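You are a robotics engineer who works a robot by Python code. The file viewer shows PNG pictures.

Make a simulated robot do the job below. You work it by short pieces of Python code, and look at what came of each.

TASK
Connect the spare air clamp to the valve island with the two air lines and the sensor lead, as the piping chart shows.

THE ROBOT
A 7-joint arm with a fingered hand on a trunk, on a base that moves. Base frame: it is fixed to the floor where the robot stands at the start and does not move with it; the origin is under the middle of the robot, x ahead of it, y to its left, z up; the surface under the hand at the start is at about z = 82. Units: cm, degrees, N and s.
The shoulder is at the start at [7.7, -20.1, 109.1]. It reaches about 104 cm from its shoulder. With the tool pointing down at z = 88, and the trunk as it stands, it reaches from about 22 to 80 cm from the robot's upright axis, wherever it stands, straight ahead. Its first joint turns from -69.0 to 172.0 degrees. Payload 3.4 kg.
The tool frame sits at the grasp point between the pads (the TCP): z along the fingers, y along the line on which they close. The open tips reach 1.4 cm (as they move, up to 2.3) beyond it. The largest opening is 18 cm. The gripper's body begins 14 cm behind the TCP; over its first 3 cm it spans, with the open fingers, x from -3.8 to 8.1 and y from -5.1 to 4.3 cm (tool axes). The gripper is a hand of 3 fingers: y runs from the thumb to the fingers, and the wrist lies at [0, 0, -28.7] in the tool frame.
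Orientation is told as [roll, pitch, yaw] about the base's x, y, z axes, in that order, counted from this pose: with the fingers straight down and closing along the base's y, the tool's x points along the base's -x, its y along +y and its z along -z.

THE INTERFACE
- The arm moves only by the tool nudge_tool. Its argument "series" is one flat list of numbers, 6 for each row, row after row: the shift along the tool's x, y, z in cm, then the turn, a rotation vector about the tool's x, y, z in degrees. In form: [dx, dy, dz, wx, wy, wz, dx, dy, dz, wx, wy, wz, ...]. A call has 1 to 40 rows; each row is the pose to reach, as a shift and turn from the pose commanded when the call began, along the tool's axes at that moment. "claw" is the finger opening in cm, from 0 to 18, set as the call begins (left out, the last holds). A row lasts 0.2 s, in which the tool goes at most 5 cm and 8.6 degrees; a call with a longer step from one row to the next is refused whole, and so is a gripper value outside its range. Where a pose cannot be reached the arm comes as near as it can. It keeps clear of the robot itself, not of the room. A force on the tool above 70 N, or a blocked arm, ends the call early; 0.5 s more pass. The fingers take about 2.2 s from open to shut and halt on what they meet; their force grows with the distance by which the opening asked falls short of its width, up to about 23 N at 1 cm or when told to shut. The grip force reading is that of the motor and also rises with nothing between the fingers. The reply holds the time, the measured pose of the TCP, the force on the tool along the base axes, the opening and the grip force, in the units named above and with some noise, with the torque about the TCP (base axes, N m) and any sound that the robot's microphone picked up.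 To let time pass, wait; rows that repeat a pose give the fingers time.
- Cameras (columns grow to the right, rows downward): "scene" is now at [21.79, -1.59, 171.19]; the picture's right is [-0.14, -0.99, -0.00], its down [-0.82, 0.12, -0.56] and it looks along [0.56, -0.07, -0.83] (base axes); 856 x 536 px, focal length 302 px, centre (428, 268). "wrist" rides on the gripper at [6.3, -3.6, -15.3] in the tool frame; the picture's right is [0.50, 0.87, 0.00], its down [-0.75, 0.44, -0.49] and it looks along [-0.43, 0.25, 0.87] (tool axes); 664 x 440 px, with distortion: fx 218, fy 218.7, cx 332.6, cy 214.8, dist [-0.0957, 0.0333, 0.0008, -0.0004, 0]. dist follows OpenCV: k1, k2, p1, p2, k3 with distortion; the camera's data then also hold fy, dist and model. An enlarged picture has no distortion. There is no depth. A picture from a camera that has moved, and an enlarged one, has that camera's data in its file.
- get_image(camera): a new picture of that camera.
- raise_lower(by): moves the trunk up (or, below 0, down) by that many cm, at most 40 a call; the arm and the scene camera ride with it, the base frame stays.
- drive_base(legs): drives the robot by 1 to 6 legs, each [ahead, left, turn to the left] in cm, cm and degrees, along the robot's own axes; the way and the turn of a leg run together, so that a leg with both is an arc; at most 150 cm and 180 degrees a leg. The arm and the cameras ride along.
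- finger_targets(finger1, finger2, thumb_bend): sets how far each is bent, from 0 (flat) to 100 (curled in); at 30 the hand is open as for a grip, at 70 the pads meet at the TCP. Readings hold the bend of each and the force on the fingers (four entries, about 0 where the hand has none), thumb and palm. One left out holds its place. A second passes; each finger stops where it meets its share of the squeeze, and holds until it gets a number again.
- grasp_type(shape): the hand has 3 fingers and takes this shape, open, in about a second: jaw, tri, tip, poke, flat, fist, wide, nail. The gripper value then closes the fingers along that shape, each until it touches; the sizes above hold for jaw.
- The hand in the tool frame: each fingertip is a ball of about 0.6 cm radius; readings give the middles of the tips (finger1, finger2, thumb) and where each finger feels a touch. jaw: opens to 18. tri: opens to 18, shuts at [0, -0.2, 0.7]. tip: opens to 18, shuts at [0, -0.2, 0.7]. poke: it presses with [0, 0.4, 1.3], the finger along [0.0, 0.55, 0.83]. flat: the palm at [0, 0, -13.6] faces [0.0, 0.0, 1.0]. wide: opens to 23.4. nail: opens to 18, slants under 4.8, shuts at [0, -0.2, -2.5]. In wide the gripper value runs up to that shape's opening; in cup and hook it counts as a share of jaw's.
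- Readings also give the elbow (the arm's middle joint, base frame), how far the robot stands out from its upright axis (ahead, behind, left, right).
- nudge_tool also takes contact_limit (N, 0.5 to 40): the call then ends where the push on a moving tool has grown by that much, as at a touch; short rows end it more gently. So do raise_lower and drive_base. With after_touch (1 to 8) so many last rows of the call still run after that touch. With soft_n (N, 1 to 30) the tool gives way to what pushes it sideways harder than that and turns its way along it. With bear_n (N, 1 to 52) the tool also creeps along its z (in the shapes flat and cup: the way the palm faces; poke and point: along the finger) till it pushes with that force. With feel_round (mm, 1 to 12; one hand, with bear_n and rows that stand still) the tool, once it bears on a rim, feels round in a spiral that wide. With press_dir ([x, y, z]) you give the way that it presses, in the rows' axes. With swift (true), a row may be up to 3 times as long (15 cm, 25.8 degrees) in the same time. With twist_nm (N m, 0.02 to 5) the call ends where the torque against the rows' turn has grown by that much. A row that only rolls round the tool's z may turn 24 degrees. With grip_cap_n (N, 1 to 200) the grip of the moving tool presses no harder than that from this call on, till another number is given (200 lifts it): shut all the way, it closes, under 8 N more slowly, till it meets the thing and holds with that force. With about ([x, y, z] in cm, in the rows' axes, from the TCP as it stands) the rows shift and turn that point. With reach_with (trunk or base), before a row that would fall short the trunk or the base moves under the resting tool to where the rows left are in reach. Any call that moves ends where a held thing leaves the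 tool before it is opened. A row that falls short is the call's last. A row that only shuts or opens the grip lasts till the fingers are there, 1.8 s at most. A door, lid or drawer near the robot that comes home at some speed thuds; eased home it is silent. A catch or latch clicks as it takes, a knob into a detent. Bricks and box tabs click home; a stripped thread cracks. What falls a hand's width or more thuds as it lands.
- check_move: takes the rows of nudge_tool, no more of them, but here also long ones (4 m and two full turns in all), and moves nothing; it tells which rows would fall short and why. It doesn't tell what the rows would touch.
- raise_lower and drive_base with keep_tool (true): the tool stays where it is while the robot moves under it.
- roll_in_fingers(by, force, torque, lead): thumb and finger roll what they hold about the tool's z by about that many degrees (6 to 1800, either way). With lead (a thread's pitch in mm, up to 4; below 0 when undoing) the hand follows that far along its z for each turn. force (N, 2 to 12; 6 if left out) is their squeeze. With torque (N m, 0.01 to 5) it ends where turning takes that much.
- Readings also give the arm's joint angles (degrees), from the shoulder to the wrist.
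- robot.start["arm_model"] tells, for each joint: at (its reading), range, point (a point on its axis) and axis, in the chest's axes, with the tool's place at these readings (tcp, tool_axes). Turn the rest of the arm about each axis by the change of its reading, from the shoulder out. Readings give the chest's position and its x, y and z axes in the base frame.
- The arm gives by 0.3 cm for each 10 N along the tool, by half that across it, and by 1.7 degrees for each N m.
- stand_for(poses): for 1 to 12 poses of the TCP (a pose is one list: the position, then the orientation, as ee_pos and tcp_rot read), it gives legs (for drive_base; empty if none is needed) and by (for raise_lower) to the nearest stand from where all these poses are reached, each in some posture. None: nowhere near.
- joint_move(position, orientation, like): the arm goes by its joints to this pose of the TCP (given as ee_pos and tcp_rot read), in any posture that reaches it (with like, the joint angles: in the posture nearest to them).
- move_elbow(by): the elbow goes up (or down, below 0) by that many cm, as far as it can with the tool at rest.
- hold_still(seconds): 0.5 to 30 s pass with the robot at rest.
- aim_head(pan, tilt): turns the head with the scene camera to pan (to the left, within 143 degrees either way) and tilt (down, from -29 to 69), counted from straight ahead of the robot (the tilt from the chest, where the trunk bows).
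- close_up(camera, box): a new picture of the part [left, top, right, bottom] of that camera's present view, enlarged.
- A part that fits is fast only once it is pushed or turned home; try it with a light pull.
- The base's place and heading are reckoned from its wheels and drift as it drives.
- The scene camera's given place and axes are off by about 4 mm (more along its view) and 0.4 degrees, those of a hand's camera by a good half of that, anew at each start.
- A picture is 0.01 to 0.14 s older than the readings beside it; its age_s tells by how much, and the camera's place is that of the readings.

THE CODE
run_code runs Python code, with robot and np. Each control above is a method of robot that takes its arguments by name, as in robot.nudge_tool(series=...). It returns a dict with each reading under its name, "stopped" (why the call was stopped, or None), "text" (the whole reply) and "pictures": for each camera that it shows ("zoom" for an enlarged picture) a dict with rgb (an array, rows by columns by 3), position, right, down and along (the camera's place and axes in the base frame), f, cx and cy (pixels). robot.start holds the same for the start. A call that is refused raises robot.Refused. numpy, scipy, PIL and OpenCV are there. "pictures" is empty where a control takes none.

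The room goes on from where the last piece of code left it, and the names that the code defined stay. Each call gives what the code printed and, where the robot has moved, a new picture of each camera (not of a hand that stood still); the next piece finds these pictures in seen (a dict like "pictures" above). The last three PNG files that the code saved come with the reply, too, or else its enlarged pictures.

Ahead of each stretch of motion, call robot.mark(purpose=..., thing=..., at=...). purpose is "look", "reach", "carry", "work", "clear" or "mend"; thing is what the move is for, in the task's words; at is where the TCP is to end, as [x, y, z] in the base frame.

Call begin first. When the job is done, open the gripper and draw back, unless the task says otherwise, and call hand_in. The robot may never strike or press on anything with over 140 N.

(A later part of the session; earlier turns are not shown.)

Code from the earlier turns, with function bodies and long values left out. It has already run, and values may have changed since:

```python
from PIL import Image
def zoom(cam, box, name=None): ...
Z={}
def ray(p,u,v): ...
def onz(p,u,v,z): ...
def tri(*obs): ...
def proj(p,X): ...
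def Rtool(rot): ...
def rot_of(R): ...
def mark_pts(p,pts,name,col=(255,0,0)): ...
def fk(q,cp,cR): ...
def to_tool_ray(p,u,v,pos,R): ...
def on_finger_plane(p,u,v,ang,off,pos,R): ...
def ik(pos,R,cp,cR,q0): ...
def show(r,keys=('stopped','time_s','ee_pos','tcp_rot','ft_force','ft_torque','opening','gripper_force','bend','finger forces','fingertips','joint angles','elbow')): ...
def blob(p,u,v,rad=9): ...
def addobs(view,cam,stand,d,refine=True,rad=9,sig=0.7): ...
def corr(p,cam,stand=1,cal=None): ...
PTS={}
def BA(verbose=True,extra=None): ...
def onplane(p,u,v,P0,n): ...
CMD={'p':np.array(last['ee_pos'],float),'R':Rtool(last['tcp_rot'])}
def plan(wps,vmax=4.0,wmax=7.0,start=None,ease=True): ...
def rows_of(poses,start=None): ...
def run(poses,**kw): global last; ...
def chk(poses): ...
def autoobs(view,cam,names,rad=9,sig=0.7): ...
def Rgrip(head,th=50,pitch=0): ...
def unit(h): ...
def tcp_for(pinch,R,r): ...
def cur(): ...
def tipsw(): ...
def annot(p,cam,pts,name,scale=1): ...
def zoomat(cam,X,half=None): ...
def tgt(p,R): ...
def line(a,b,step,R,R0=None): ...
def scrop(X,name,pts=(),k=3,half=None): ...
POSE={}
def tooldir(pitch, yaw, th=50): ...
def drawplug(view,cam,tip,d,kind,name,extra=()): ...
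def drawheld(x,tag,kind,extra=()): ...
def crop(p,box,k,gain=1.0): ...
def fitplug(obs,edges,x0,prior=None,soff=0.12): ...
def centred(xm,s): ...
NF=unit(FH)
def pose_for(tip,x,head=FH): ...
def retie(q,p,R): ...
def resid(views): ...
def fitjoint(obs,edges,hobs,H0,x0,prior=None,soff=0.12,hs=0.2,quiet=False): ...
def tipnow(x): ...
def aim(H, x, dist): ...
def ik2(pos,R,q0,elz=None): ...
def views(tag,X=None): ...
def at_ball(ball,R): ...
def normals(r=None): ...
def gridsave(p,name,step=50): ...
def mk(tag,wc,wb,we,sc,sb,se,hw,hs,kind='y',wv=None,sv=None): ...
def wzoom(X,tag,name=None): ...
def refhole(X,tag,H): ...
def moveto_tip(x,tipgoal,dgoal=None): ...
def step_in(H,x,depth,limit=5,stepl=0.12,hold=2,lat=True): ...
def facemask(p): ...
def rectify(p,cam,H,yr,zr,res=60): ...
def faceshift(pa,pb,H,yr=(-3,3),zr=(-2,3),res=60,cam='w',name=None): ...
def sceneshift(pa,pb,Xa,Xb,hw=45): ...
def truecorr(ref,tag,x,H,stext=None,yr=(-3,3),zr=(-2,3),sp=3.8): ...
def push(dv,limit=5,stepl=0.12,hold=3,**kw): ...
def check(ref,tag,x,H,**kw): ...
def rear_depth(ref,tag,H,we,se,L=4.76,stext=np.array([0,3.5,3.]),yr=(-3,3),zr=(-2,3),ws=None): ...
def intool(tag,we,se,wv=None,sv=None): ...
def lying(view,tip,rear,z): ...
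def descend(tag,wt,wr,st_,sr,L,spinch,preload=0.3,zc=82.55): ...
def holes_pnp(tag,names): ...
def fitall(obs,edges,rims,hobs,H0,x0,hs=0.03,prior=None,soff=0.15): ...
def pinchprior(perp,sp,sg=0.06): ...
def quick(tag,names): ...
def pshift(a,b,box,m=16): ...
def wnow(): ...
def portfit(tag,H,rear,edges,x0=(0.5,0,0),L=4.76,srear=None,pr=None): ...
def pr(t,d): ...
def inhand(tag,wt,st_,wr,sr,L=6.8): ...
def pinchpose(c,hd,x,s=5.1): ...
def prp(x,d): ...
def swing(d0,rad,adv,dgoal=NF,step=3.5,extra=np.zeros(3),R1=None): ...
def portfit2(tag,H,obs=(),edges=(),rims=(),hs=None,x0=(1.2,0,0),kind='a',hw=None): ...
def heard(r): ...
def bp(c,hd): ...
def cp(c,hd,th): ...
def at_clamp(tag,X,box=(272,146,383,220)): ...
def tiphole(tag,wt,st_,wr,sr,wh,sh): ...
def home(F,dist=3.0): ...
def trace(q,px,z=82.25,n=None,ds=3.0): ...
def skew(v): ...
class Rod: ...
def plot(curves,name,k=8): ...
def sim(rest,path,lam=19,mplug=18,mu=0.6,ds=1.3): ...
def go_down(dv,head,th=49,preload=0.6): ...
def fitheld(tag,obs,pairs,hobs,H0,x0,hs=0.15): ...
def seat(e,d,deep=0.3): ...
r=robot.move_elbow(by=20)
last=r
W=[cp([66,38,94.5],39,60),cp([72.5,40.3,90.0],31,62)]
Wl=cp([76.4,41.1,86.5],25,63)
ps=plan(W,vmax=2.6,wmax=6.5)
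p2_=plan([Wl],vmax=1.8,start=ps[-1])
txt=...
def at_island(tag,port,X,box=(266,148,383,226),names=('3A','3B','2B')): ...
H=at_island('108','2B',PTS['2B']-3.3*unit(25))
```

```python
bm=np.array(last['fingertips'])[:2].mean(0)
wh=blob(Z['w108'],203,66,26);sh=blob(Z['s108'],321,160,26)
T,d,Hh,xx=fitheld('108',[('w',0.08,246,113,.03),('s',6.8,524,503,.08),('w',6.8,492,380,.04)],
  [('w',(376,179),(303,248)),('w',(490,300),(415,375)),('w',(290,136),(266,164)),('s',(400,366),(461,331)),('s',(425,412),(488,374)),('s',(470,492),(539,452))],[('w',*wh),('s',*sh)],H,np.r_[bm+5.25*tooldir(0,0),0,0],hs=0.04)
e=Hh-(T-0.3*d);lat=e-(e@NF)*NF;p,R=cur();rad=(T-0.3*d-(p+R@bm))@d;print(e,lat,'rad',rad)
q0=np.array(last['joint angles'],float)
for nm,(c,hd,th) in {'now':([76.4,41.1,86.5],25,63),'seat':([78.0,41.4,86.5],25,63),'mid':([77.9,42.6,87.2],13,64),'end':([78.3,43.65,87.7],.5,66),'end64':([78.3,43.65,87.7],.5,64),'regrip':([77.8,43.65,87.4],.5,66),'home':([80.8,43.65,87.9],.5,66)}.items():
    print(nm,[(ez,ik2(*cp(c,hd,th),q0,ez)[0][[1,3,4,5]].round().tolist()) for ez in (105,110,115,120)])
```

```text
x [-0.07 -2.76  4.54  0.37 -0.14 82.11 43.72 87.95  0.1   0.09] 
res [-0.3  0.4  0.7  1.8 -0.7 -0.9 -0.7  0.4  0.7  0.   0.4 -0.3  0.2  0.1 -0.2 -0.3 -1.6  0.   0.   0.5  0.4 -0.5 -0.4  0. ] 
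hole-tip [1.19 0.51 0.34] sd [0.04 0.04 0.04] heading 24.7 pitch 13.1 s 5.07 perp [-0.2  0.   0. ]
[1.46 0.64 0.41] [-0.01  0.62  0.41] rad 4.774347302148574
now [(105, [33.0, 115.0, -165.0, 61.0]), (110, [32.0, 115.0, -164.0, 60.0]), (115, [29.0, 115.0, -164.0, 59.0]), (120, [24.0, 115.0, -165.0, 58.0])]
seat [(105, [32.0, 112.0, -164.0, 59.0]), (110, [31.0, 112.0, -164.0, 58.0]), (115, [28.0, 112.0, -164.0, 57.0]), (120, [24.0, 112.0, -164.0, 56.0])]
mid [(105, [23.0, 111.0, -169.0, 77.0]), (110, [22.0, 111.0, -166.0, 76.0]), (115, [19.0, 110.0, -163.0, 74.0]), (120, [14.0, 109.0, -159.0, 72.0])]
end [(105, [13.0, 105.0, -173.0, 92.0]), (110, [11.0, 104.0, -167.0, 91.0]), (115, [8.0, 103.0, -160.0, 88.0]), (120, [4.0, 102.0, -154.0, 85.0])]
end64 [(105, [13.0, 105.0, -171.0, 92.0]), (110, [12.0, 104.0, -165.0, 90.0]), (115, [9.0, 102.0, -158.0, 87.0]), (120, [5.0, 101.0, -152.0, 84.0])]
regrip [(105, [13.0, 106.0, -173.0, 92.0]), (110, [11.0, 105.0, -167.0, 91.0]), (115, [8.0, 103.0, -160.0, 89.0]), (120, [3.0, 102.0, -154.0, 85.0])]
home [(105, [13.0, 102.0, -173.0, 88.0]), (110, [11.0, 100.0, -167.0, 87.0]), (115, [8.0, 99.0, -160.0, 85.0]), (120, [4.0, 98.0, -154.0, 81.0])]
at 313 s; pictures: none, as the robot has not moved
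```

```python
bm=np.array([-0.06,0.52,0.66])
dt=tooldir(xx[3],xx[4]);ct=xx[:3]-0.3*dt
c0=CMD['p']+CMD['R']@ct;Rc=Rgrip(24,60);Rh=Rgrip(24.5,61.5)
pts=[(c0+lat*.6+0.3*(e@NF)*NF,Rh),(c0+lat+(e@NF-0.65)*NF,Rc),(c0+e-0.35*NF,Rc),(c0+e-0.12*NF,Rc),(c0+e+0.08*NF,Rc)]
d2=Rc@CMD['R'].T@d;pts+=[(c0+e+0.2*NF+0.12*d2,Rc)]*2
ps=[(c-R_@ct,R_) for c,R_ in pts]
robot.mark(purpose='work',thing='red air line into 2B',at=(Hh-2.6*NF+[0,0,.6]).tolist())
r=run(ps);show(r,('stopped','time_s','ee_pos','mean force','ft_force','finger forces','fingertips','joint angles','elbow'))
H=at_island('109','2B',PTS['2B']-2.5*unit(25),names=('3A','3B'))
```

```text
stopped : None
time_s : 314.9
ee_pos : [77.8, 41.67, 87.86]
ft_force : [-1.1, -0.4, -0.7]
finger forces : [6.8, 6.7, 0.0, 0.0, 0.0, 0.0]
fingertips : [[1.21, 0.58, 0.66], [-0.98, 0.46, 0.67], [0.01, -3.71, 0.7]]
joint angles : [93.6, 27.3, -100.6, 110.8, -156.7, 59.2, 83.1]
elbow : [51.2, -1.88, 114.8]
3A [329. 227.] [322.3 227.7]
3B [323. 228.] [316.1 226.4]
offset [-0.06  0.03  0.13 -0.09 -0.    0.09] res [-0.3 -0.5  0.3  0.4 -0.5 -0.   0.4 -0.2  0.1  0.4] sd [0.05 0.02 0.05 0.18 0.2  0.18]
hole [82.12 43.7  87.83]
at 315 s; pictures: scene, wrist, b.png, a.png
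```

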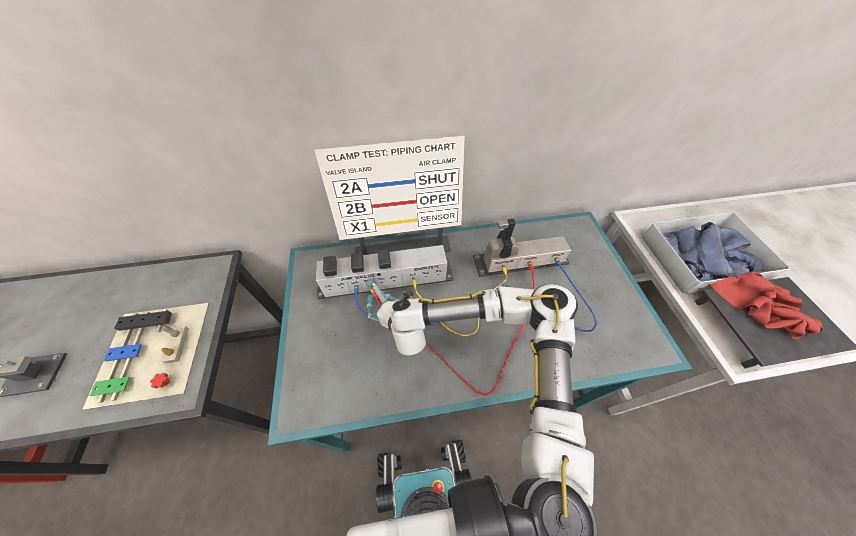

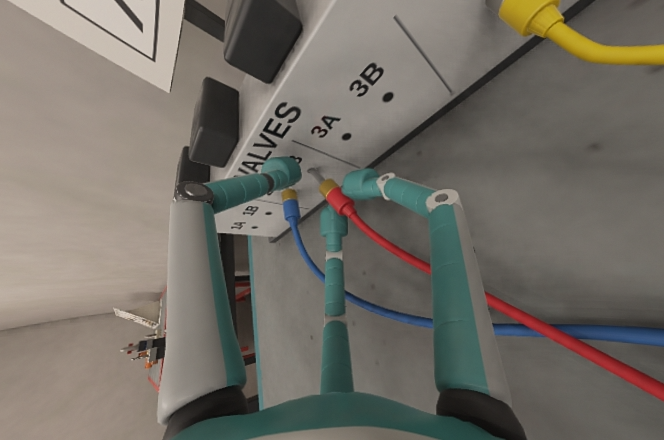

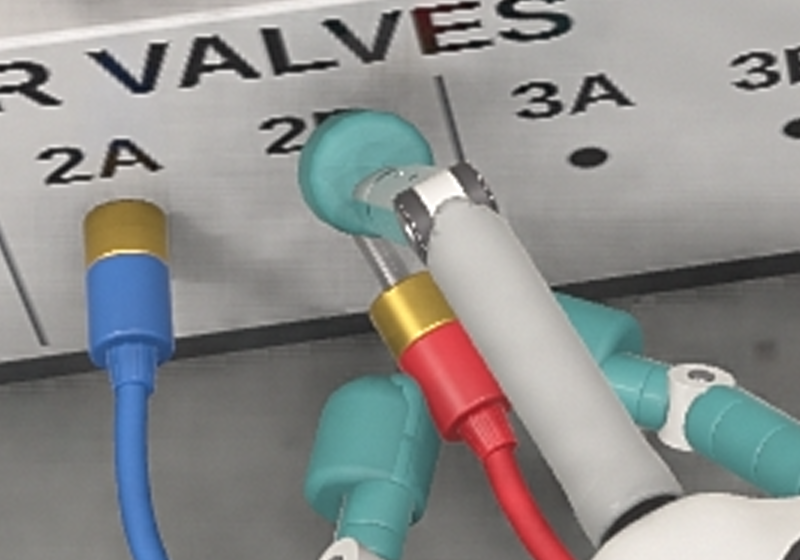

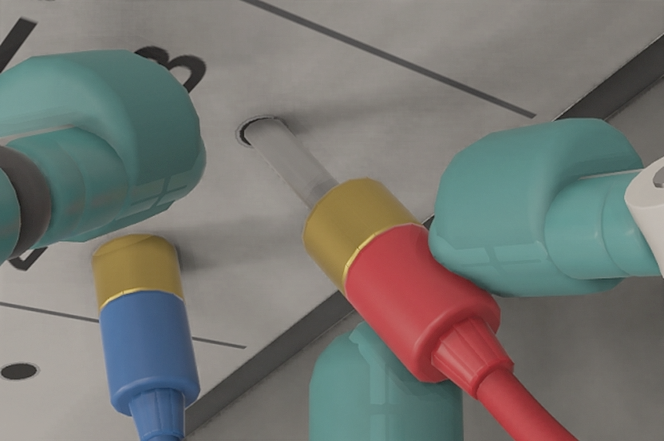

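```python
R65=Rgrip(0.5,65.5)
ps=swing(d2,4.44,0.62,R1=R65,step=3.3,extra=np.array([0,0.15,0.03]));l=ps[-1];ps+=[(l[0]+0.2*NF+[0,0,.03],l[1]),(l[0]+0.4*NF+[0,0,.06],l[1])];ps+=[ps[-1]]*2
txt=robot.check_move(series=rows_of(ps))['text'];print(txt)
if txt.startswith('every'):
    r=run(ps);show(r,('stopped','time_s','ee_pos','tcp_rot','mean force','ft_torque','finger forces','fingertips','joint angles','elbow'));normals()
    H=at_island('110','2B',PTS['2B']-2.5*NF,names=('3A','3B','1B'));tw=tipsw();dep=5.07-(H-tw[:2].mean(0))@NF;print(tw,cur()[0]-CMD['p'],'depth',dep)
```

```text
every row is in reach
fingertips at the last pose, as now bent (base frame): [[78.6, 42.5, 88.0], [78.7, 44.8, 88.1], [80.5, 43.7, 91.9]]
stopped : None
time_s : 317.5
ee_pos : [78.21, 43.64, 88.66]
tcp_rot : [-65.5, 0.0, 90.4]
mean force : [-4.94, -0.9, -1.41]
ft_torque : [0.01, 0.06, 0.06]
finger forces : [7.3, 6.8, 0.0, 0.0, 0.1, 0.0]
fingertips : [[1.16, 0.8, 0.62], [-1.12, 0.67, 0.58], [0.01, -3.71, 0.7]]
joint angles : [94.4, 8.1, -104.1, 102.7, -159.6, 88.5, 104.2]
elbow : [54.11, 10.54, 115.34]
 offset (world) [-0.12  0.37  0.1 ]
 offset (world) [ 0.15 -0.41  0.04]
3A [328. 228.] [316.7 216.7]
3B [324. 228.] [312.6 213.8]
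1B [339. 216.] [329.6 209. ]
offset [ 0.1  -0.05  0.2  -0.09 -0.   -0.02] res [-0.1 -0.7  0.2  0.5 -0.   0.2 -0.5 -0.  -0.1  0.3 -0.2  0.7] sd [0.04 0.01 0.02 0.11 0.2  0.15]
hole [82.28 43.63 87.9 ]
[[78.45 42.48 87.67]
 [78.45 44.76 87.81]
 [80.39 43.65 91.75]] [-0.13 -0.1  -0.06] depth 1.2380407573860013
at 317 s; pictures: scene, wrist, b.png, a.png
```

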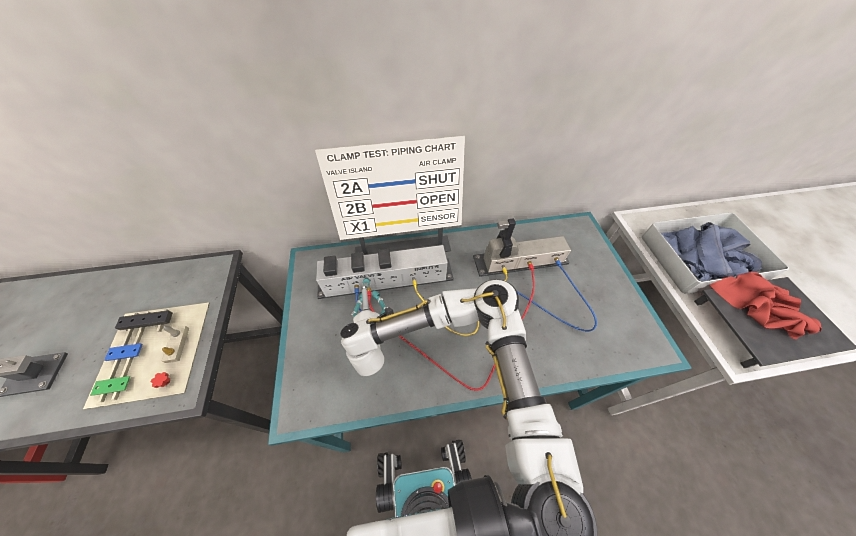

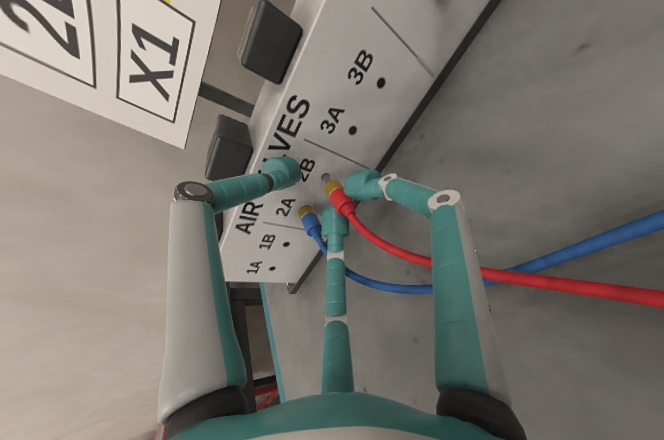

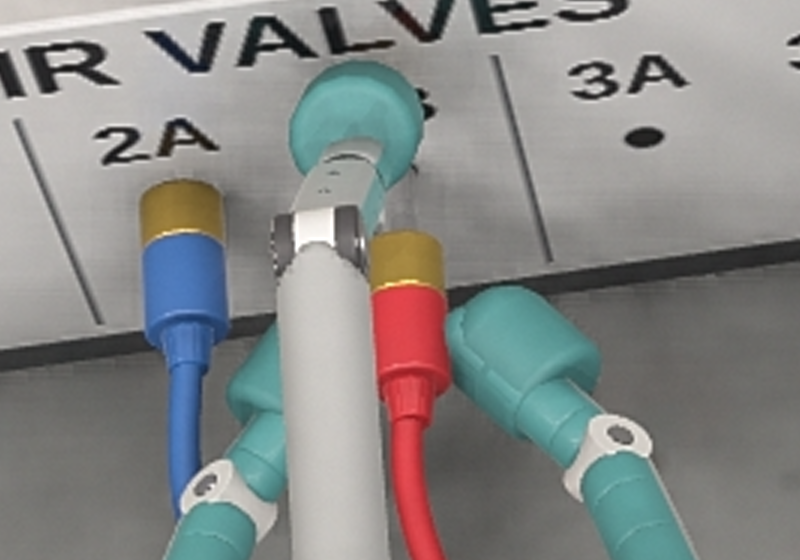

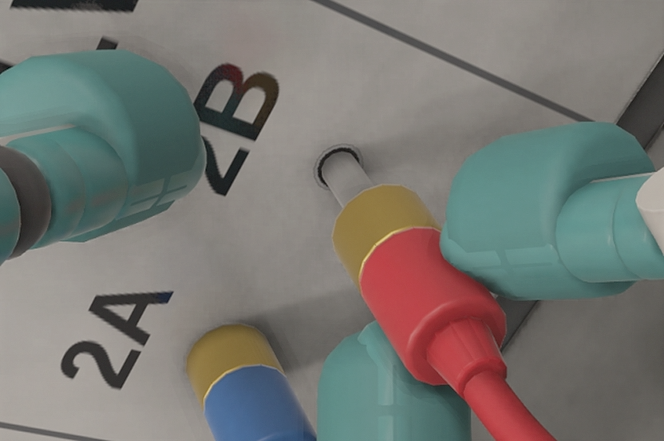

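```python
r=push(0.1*NF+[0,0,0.05],limit=None,stepl=0.2,hold=0)
r=robot.finger_targets(finger1=63.5,finger2=63.5,thumb_bend=63.5);last=r;show(r,('ft_force','bend','finger forces','fingertips'))
r=push(-0.62*NF+[0,0.03,-0.3],limit=None,stepl=0.35,hold=0)
if r['bend'][2]<61.5:
    r=robot.finger_targets(thumb_bend=63.5);last=r;show(r,('ft_force','bend','finger forces','fingertips'))
H=at_island('111','2B',PTS['2B']-2.5*NF,names=('3A','3B','1B'),box=(272,150,383,224));print(tipsw(),cur()[0]-CMD['p'])
```

```text
stopped None | F [-3.3, -1.0, -1.2] | fingers [7.4, 6.7, 0.0, 0.1, 0.0, 0.0] [[1.16, 0.8, 0.62], [-1.12, 0.67, 0.58], [0.01, -3.71, 0.7]]
ft_force : [1.1, -1.0, 1.3]
bend : [63.0, 65.0, 63.0]
finger forces : [0.0, 0.1, 0.0, 0.0, 0.0, 0.1]
fingertips : [[1.88, 1.09, 0.71], [-1.61, 0.94, 0.58], [-0.02, -2.25, 0.62]]
stopped None | F [2.3, -1.9, 1.3] | fingers [0.0, 0.1, 0.0, 0.0, 0.0, 0.1] [[1.88, 1.09, 0.71], [-1.67, 0.8, 0.52], [-0.02, -2.25, 0.62]]
3A [328. 227.] [314.2 216.3]
3B [324. 227.] [311.4 210.5]
1B [338. 216.] [324.5 213.4]
offset [-0.03 -0.04  0.33 -0.13 -0.   -0.  ] res [-0.2 -0.8  0.2  0.6 -0.1  0.2 -0.6 -0.  -0.  -0.1 -0.1  1.1] sd [0.04 0.01 0.02 0.11 0.2  0.15]
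hole [82.15 43.63 88.03]
[[78.05 41.83 87.44]
 [77.98 45.38 87.79]
 [79.33 43.74 90.53]] [ 0.02 -0.06  0.26]
at 320 s; pictures: scene, wrist, b.png, a.png
```

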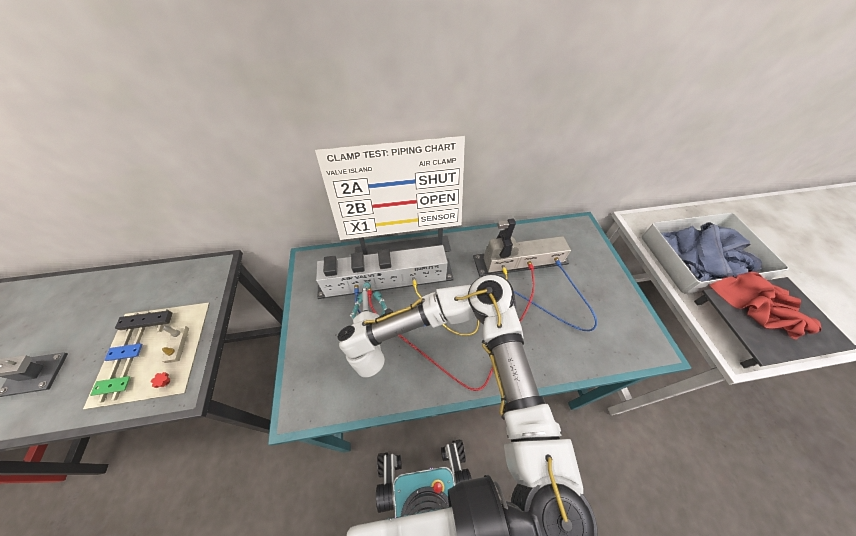

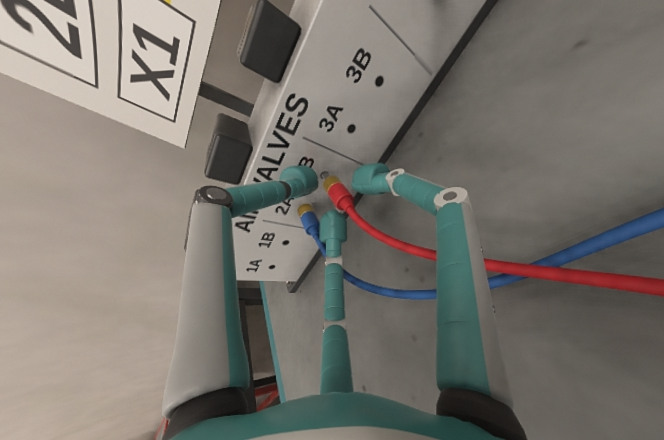

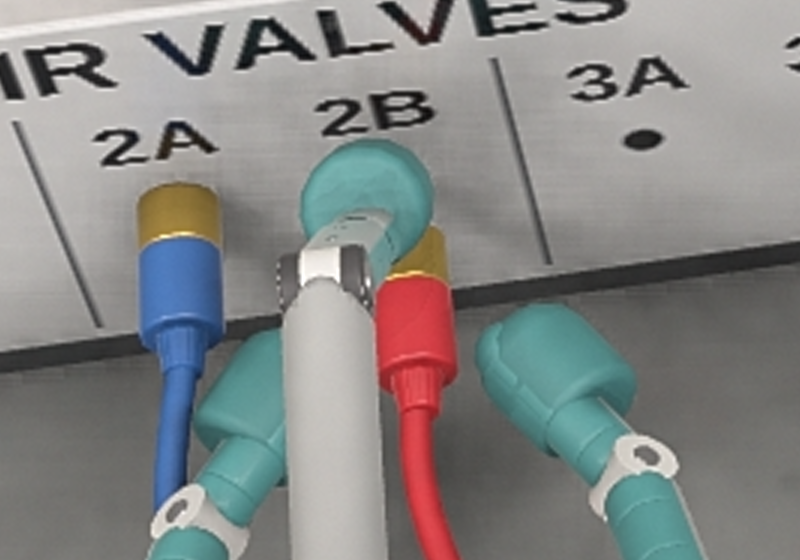

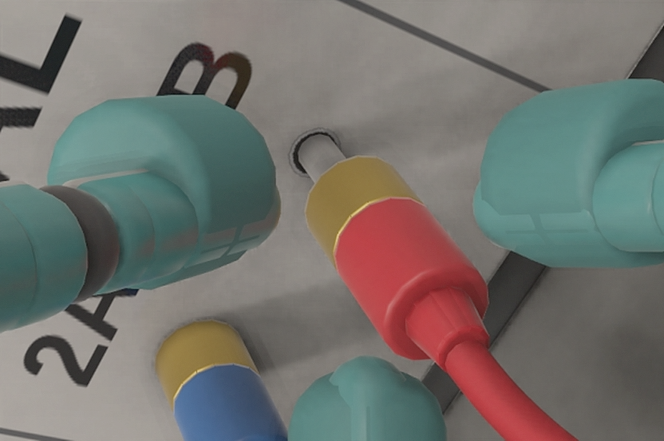

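```python
r=run([(CMD['p'],CMD['R'])]*4,claw=0);show(r,('mean force','ft_force','finger forces','fingertips','opening'))
ff=r['finger forces'];F=np.array(r['ft_force']);snapped=False
if min(ff[0],ff[1],ff[4])>10:
    c0=CMD['p'].copy();Rc=CMD['R'];a=c0+1.0*NF+[0,0,0.17];b=c0+2.7*NF+[0,0,0.32]
    r=run(line(c0,a,0.25,Rc)+line(a,b,0.25,Rc)+[(b,Rc)]*2,contact_limit=24);show(r,('stopped','ee_pos','mean force','ft_force','finger forces','fingertips','joint angles'));print(heard(r))
    if not r['stopped']: CMD.update(p=b,R=Rc)
    snapped=any('snap' in l for l in heard(r))
H=at_island('112','2B',PTS['2B']-2.0*NF,names=('3A','3B','1B'),box=(272,150,383,224));print(tipsw(),cur()[0]-CMD['p'])
```

```text
mean force : [0.64, 0.5, 0.7]
ft_force : [1.7, 1.8, 0.5]
finger forces : [18.1, 16.3, 0.0, 0.0, 16.9, 0.1]
fingertips : [[1.46, 0.74, 0.74], [-0.8, 0.28, 0.65], [-0.03, -0.66, 0.47]]
opening : 1.1
stopped : stopped in row 12: the held thing left the tool; the commanded pose is now the measured one
ee_pos : [79.83, 43.84, 89.19]
ft_force : [1.3, 2.0, 4.7]
finger forces : [0.0, 0.1, 0.0, 0.0, 0.0, 0.0]
fingertips : [[0.67, -0.37, 0.79], [-0.53, 0.01, 0.61], [0.02, -0.49, 0.59]]
joint angles : [98.5, 6.3, -108.1, 99.6, -156.4, 84.6, 107.3]
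[]
3A [326. 227.] [315.2 215.5]
3B [323. 227.] [314.9 209.9]
1B [337. 216.] [325.6 209.2]
offset [ 0.01 -0.08  0.26 -0.04 -0.   -0.13] res [-0.  -0.9 -0.   0.6  0.   0.4 -0.2 -0.  -0.6  0.  -0.3  0.9] sd [0.03 0.01 0.03 0.11 0.2  0.14]
hole [82.19 43.6  87.96]
[[80.71 43.17 89.2 ]
 [80.38 44.37 88.93]
 [80.57 43.82 89.39]] [0. 0. 0.]
at 325 s; pictures: scene, wrist, b.png, a.png
```

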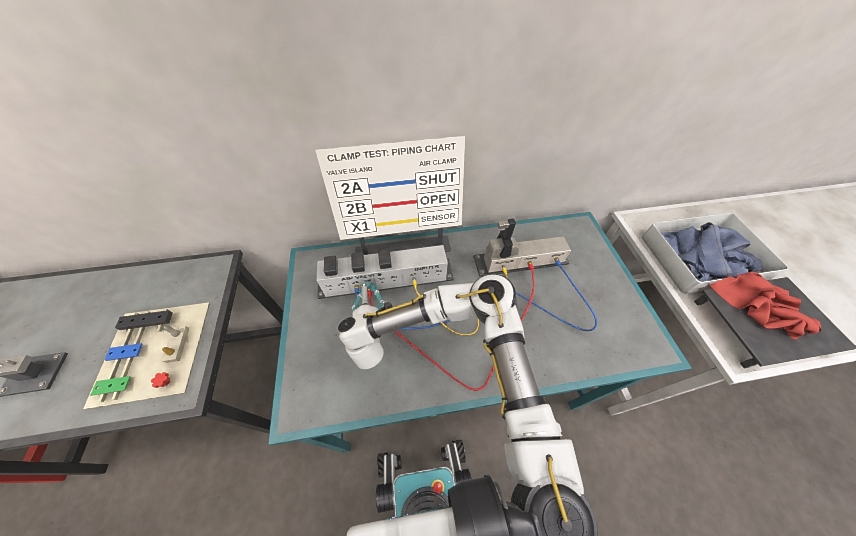

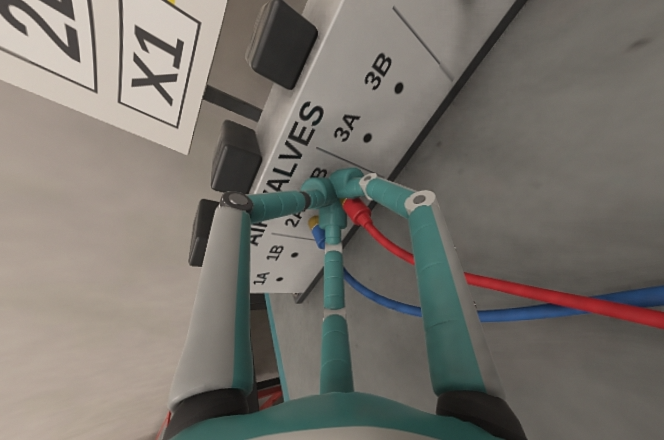

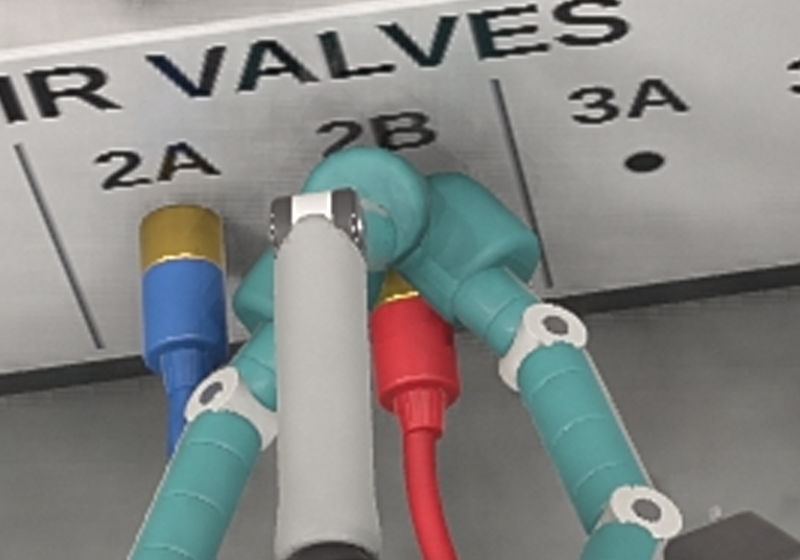

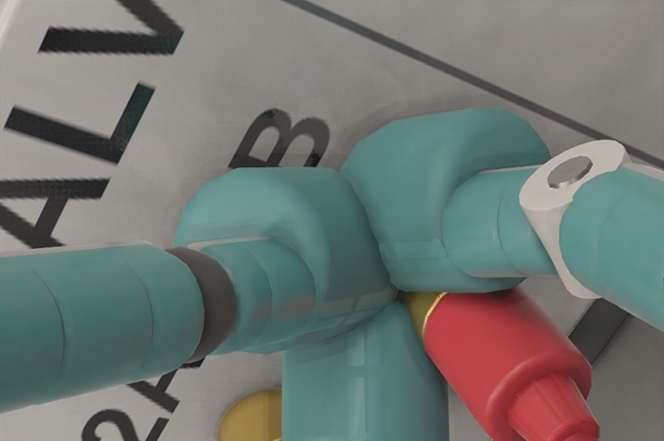

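```python
Rr=Rgrip(6,66);c=H-(5.1-1.45)*unit(2.5)+[0,0,-0.1]
g=(c-Rr@np.array([0,0.25,0.65]),Rr);print(g[0])
robot.mark(purpose='mend',thing='red air line into 2B',at=g[0].tolist())
p0=CMD['p'].copy()
r=run([(p0+[-0.2,0,0.5],CMD['R']),(p0+[-0.7,-0.1,0.8],CMD['R'])]);show(r,('stopped','ft_force','fingertips'))
ps=plan([(g[0]+[0.2,0,1.2],Rgrip(4.5,66)),g],vmax=0.5,wmax=3)
txt=robot.check_move(series=rows_of(ps))['text'];print(txt)
r=run(ps,claw=2.75,contact_limit=6);show(r,('stopped','ee_pos','ft_force','finger forces','fingertips','joint angles','elbow'))
H=at_island('113','2B',PTS['2B']-2.5*NF,names=('3A','3B','1B'),box=(272,150,383,224));print(tipsw(),cur()[0]-CMD['p'],cur()[0]-H)
```

```text
[78.06 43.39 88.35]
stopped : stopped in row 2: the held thing left the tool; the commanded pose is now the measured one
ft_force : [0.9, 3.0, 5.0]
fingertips : [[0.56, -0.18, 0.83], [-0.39, 0.22, 0.72], [0.11, -0.26, 0.49]]
every row is in reach
fingertips at the last pose, as now bent (base frame): [[79.0, 42.8, 88.1], [78.6, 43.8, 87.8], [78.6, 43.4, 88.2]]
stopped : None
ee_pos : [78.11, 43.32, 88.11]
ft_force : [0.3, -0.1, 0.7]
finger forces : [0.0, 0.1, 0.0, 0.1, 0.0, 0.0]
fingertips : [[1.81, 0.95, 0.78], [-1.65, 0.9, 0.74], [-0.09, -2.0, 0.8]]
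joint angles : [98.5, 9.9, -109.6, 105.7, -159.7, 82.0, 107.5]
elbow : [54.17, 9.31, 117.83]
3A [329. 228.] [324.9 226.2]
3B [324. 227.] [320.6 223.9]
1B [338. 217.] [335.6 216.7]
offset [-0.01  0.    0.07 -0.08 -0.   -0.02] res [-0.  -0.5  0.1  0.4 -0.1  0.2 -0.4 -0.  -0.1 -0.   0.   0.2] sd [0.04 0.01 0.03 0.11 0.2  0.15]
hole [82.17 43.68 87.77]
[[78.61 41.55 86.92]
 [78.25 44.99 86.99]
 [79.65 43.56 89.6 ]] [ 0.05 -0.07 -0.24] [-4.06 -0.36  0.34]
at 328 s; pictures: scene, wrist, b.png, a.png
```

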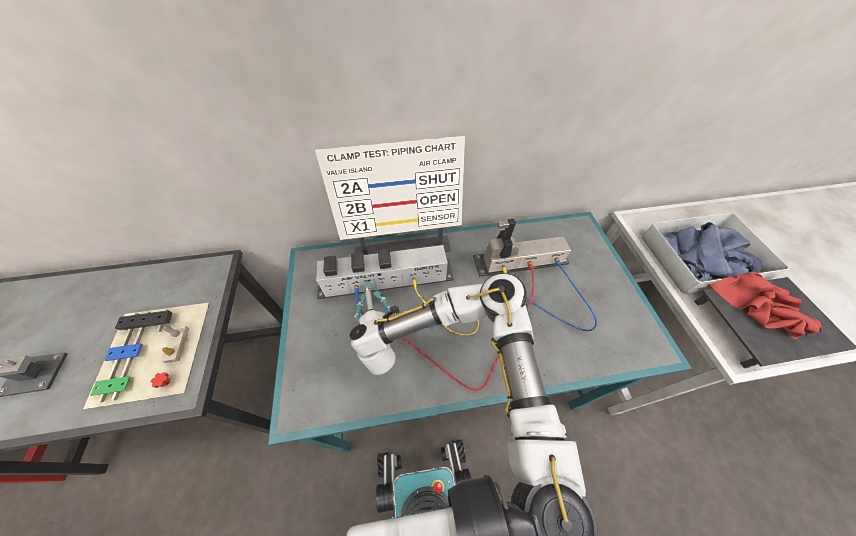

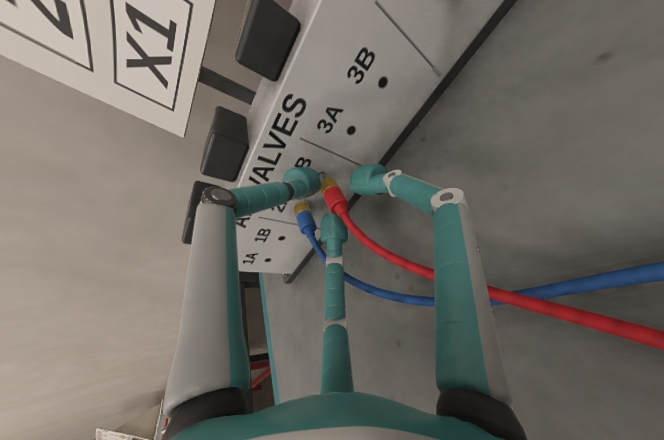

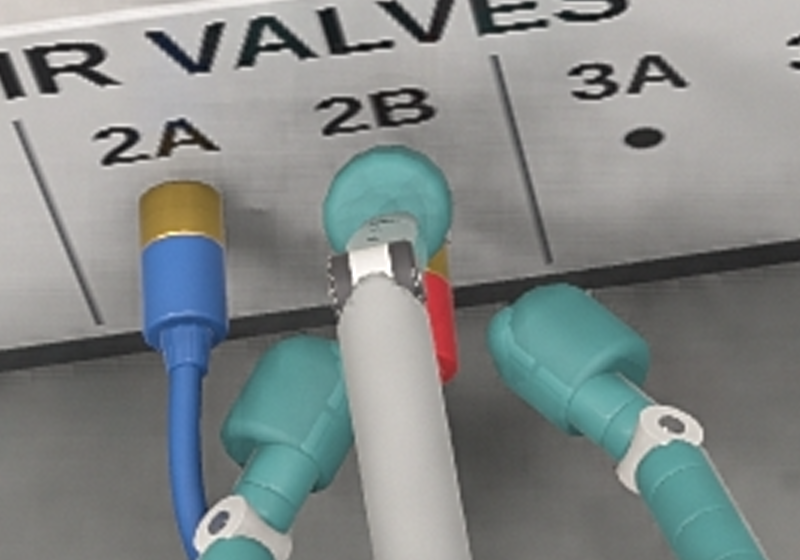

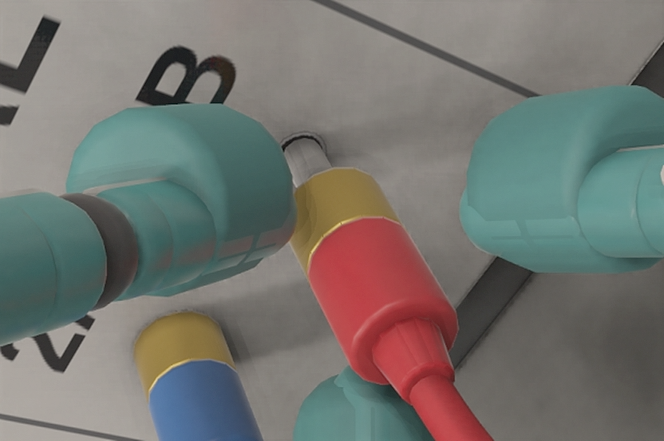

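```python
t,dd=portfit2('113',H,obs=[('w',6.8,432,390,.04)],edges=[('w',.84,(376,182),(296,240)),('w',.86,(455,315),(355,372))],rims=[('w',4.25,.86,340,226,.04),('s',6.0,.86,452,372,.15),('s',4.25,.86,440,275,.08)],hs=(H+PTS['3A']-PTS['2B'],643,138),hw=(H,302,156))
p,R=cur();tt=R.T@(t-p);dt_=R.T@dd;s=(tt[2]-0.65)/dt_[2];print('crossing',tt-s*dt_,'s',s)
for tag,Hh_,dep_ in (('72',np.array([82.18,47.89,87.79]),1.2),('111',np.array([82.15,43.63,88.03]),1.45)):
    p,R=POSE[tag];dq=unit(2.5)+[0,0,.04];tt=R.T@(Hh_+dep_*dq-p);dt_=R.T@dq;s=(tt[2]-0.65)/dt_[2];print(tag,'crossing',tt-s*dt_,'s',s)
```

```text
depth,pitch,heading [ 1.71  4.55 -0.42] res [-0.2 -0.2 -2.3  0.7 -0.6  1.1 -0.1  0.5 -0.1] sd [0.29 3.97 2.78]
crossing [-0.35  0.4   0.65] s 5.394228611980698
72 crossing [0.17 0.36 0.65] s 5.126902952340334
111 crossing [0.26 0.65 0.65] s 5.4378058021412174
at 328 s; pictures: a.png, b.png
```

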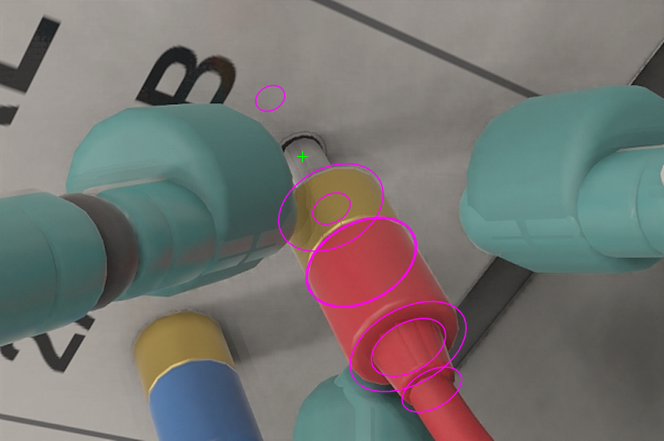

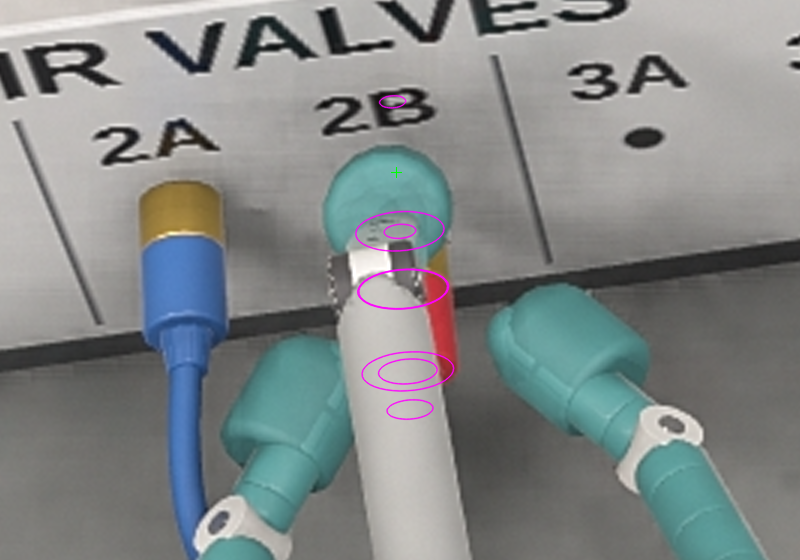

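```python
robot.mark(purpose='work',thing='red air line into 2B',at=(CMD['p']+2.0*NF).tolist())
g=(CMD['p']+np.array([0,0.24,-0.03]),CMD['R'])
r=run([g]);r=run([g]*4,claw=0);show(r,('mean force','ft_force','finger forces','fingertips','opening'));normals()
ff=r['finger forces'];ft=np.array(r['fingertips']);print('gap',np.linalg.norm(ft[0]-ft[1]))
if min(ff[0],ff[1],ff[4])>10 and ft[2,1]<-0.75:
    r=push(1.0*NF+[0,0,0.17],limit=None,stepl=0.22,hold=2);normals();print(r['ee_pos'])
H=at_island('114','2B',PTS['2B']-2.5*NF,names=('3A','3B','1B'),box=(272,150,383,224));print(tipsw(),cur()[0]-CMD['p'],cur()[0]-H)
```

```text
mean force : [0.4, -0.26, 1.49]
ft_force : [2.4, 0.7, 1.9]
finger forces : [21.8, 18.2, 0.1, 0.0, 22.8, 0.1]
fingertips : [[1.04, 0.75, 0.76], [-0.97, 0.52, 0.64], [-0.05, -0.96, 0.56]]
opening : 1.18
 offset (world) [-0.02  0.29  0.21]
 offset (world) [-0.03 -0.33  0.03]
 offset (world) [-0.06 -0.05 -0.3 ]
gap 2.0266721491153916
stopped None | F [-8.75, -0.29, 2.56] | fingers [24.4, 20.5, 0.0, 0.0, 23.5, 0.0] [[1.08, 0.77, 0.7], [-1.03, 0.52, 0.71], [0.01, -0.97, 0.57]]
 offset (world) [-0.    0.32  0.04]
 offset (world) [-0.01 -0.32  0.06]
 offset (world) [ 0.03  0.03 -0.36]
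[78.54, 43.59, 88.62]
3A [326. 228.] [308.5 216. ]
3B [324. 227.] [307.6 207.7]
1B [338. 217.] [321.  213.8]
offset [-0.04 -0.03  0.4  -0.13 -0.   -0.04] res [-0.1 -1.   0.2  0.8 -0.1  0.3 -0.6 -0.  -0.2 -0.1 -0.1  1.3] sd [0.04 0.01 0.03 0.11 0.2  0.14]
hole [82.15 43.65 88.1 ]
[[78.97 42.55 87.63]
 [78.87 44.66 87.85]
 [79.45 43.67 89.27]] [-0.52 -0.05  0.13] [-3.61 -0.06  0.52]
at 332 s; pictures: scene, wrist, b.png, a.png
```

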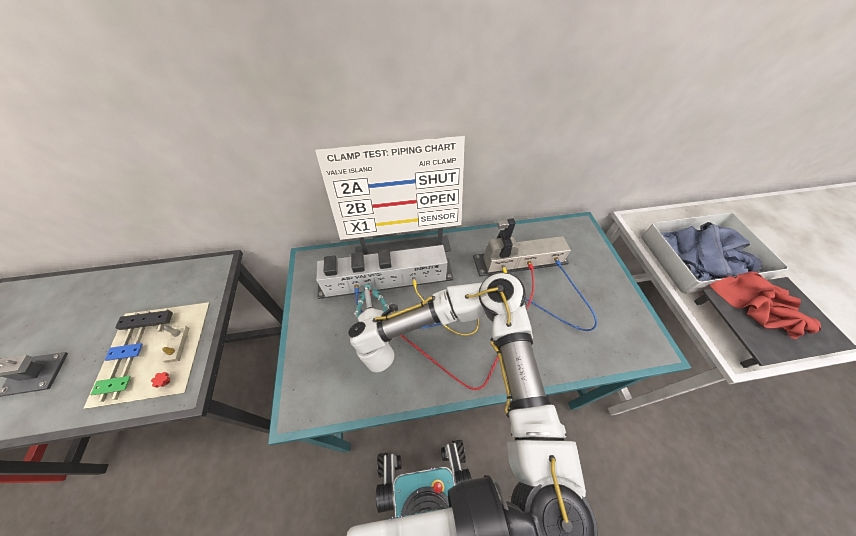

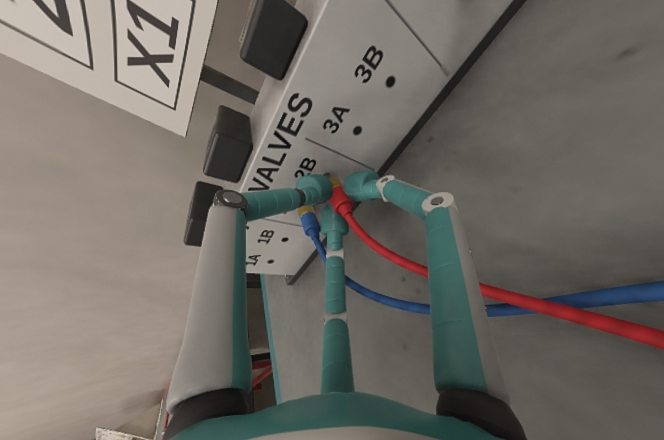

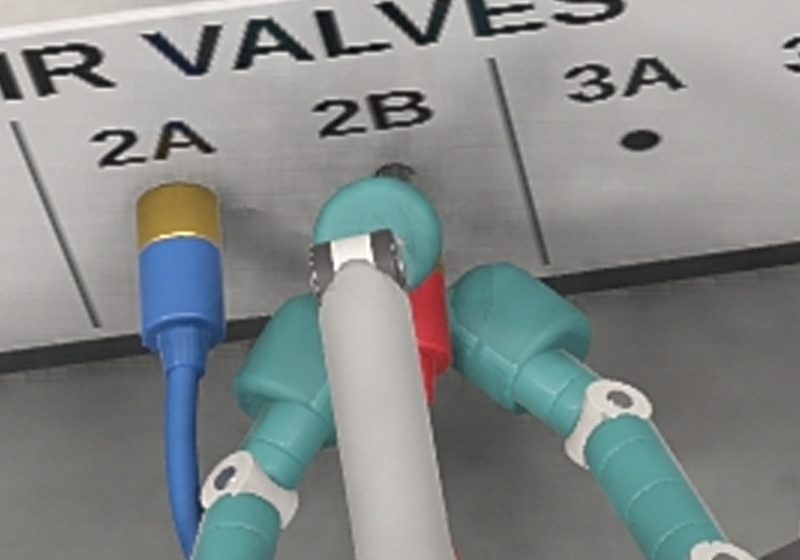

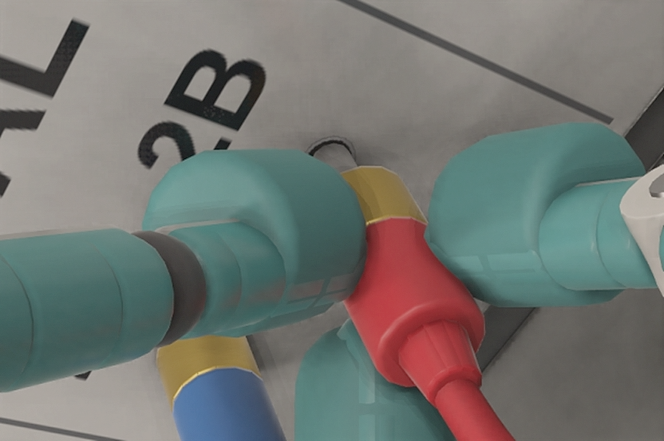

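```python
robot.mark(purpose='work',thing='red air line plug into 2B',at=[80.0,43.65,88.6])
r=push(0.9*NF+np.array([0,0,0.25]),limit=None,stepl=0.2,hold=2)
print(r['ee_pos'],CMD['p'],r['ft_torque'],r['elbow'])
```

```text
stopped None | F [-11.04, -0.45, -0.01] | fingers [25.4, 21.4, 0.0, 0.0, 21.8, 0.1] [[1.13, 0.92, 0.73], [-1.03, 0.52, 0.71], [0.05, -0.82, 0.53]]
[79.45, 43.62, 88.38] [79.96 43.65 88.74] [-0.02, 0.06, -0.02] [53.93, 9.51, 118.18]
at 333 s; pictures: scene, wrist
```

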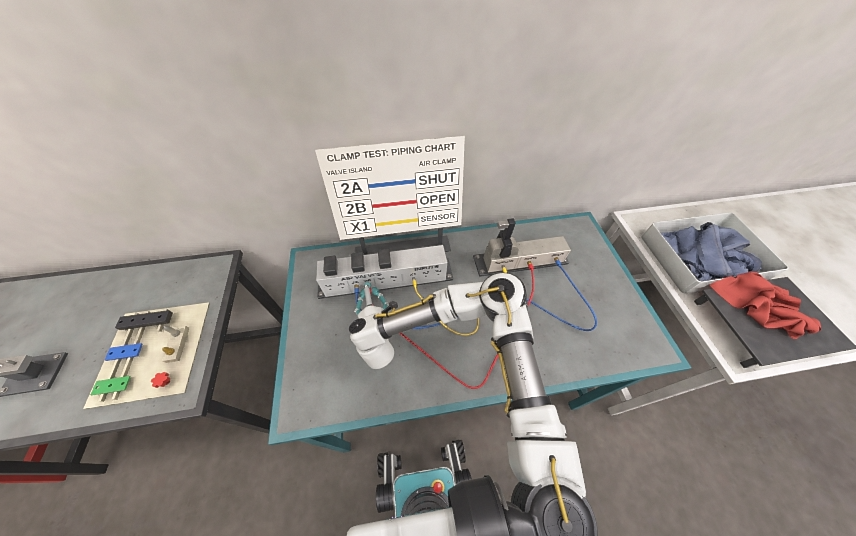

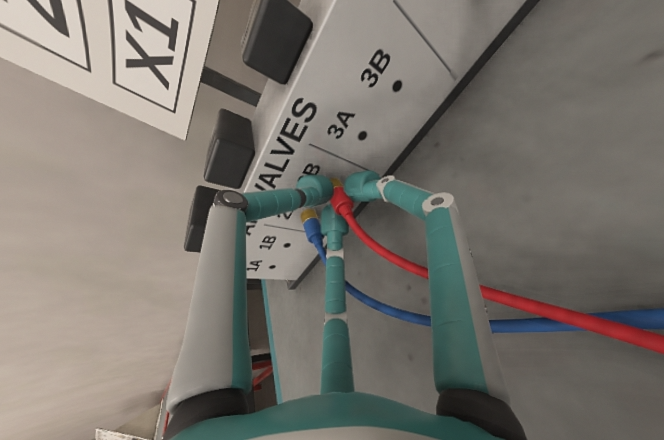

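```python
r=push(0.75*NF+np.array([0,0,0.05]),limit=None,stepl=0.19,hold=2)
print(r['ee_pos'],CMD['p'],r['ft_torque'],r['elbow'])
zoom('wrist',(272,150,383,244),'a.png')
```

```text
stopped None | F [-14.09, -1.72, 0.42] | fingers [26.3, 21.6, 0.0, 0.1, 21.8, 0.1] [[1.13, 0.92, 0.73], [-1.03, 0.52, 0.71], [0.05, -0.82, 0.53]]
heard: snap
[79.99, 43.68, 88.57] [80.71 43.65 88.79] [0.01, 0.05, -0.03] [54.11, 9.46, 118.08]
at 334 s; pictures: scene, wrist, a.png
```

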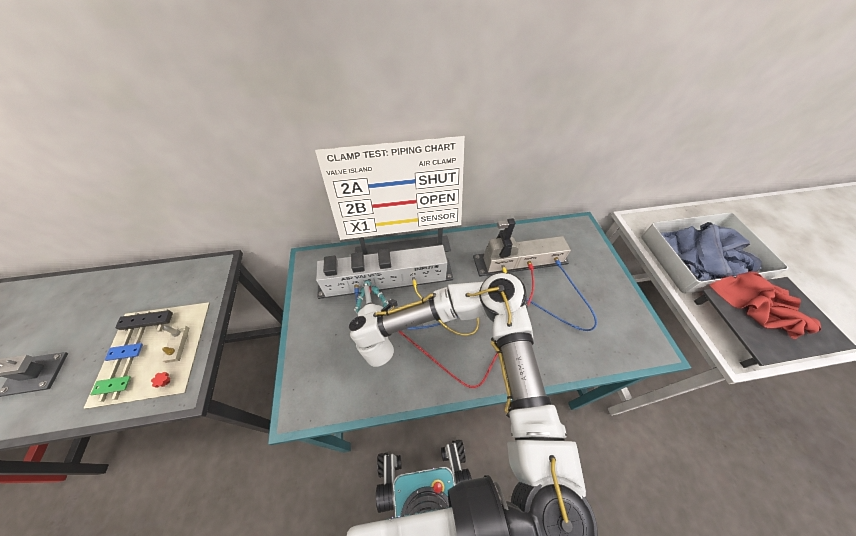

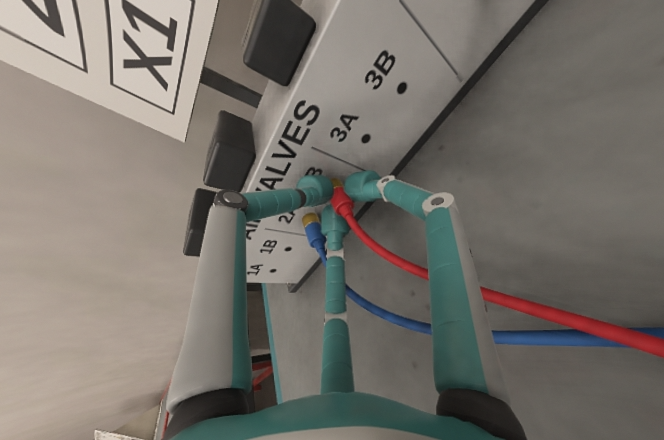

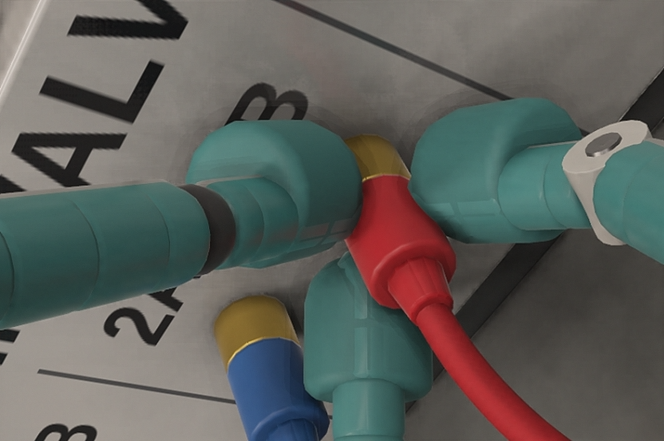

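```python
robot.mark(purpose='work',thing='red air line plug in 2B, light pull',at=[79.8,43.65,88.55])
r=push(-1.2*NF+np.array([0,0.03,-0.22]),limit=None,stepl=0.25,hold=3)
print(r['ee_pos'],CMD['p'],r['ft_torque'],r['elbow'])
zoom('wrist',(272,150,383,244),'a.png')
```

```text
stopped None | F [3.41, 2.57, 1.0] | fingers [23.6, 20.7, 0.0, 0.0, 22.2, 0.0] [[1.1, 0.63, 0.69], [-0.99, 0.52, 0.67], [-0.06, -0.9, 0.55]]
[79.82, 43.47, 88.49] [79.51 43.67 88.57] [0.03, -0.02, 0.01] [54.19, 9.65, 118.01]
at 336 s; pictures: scene, wrist, a.png
```

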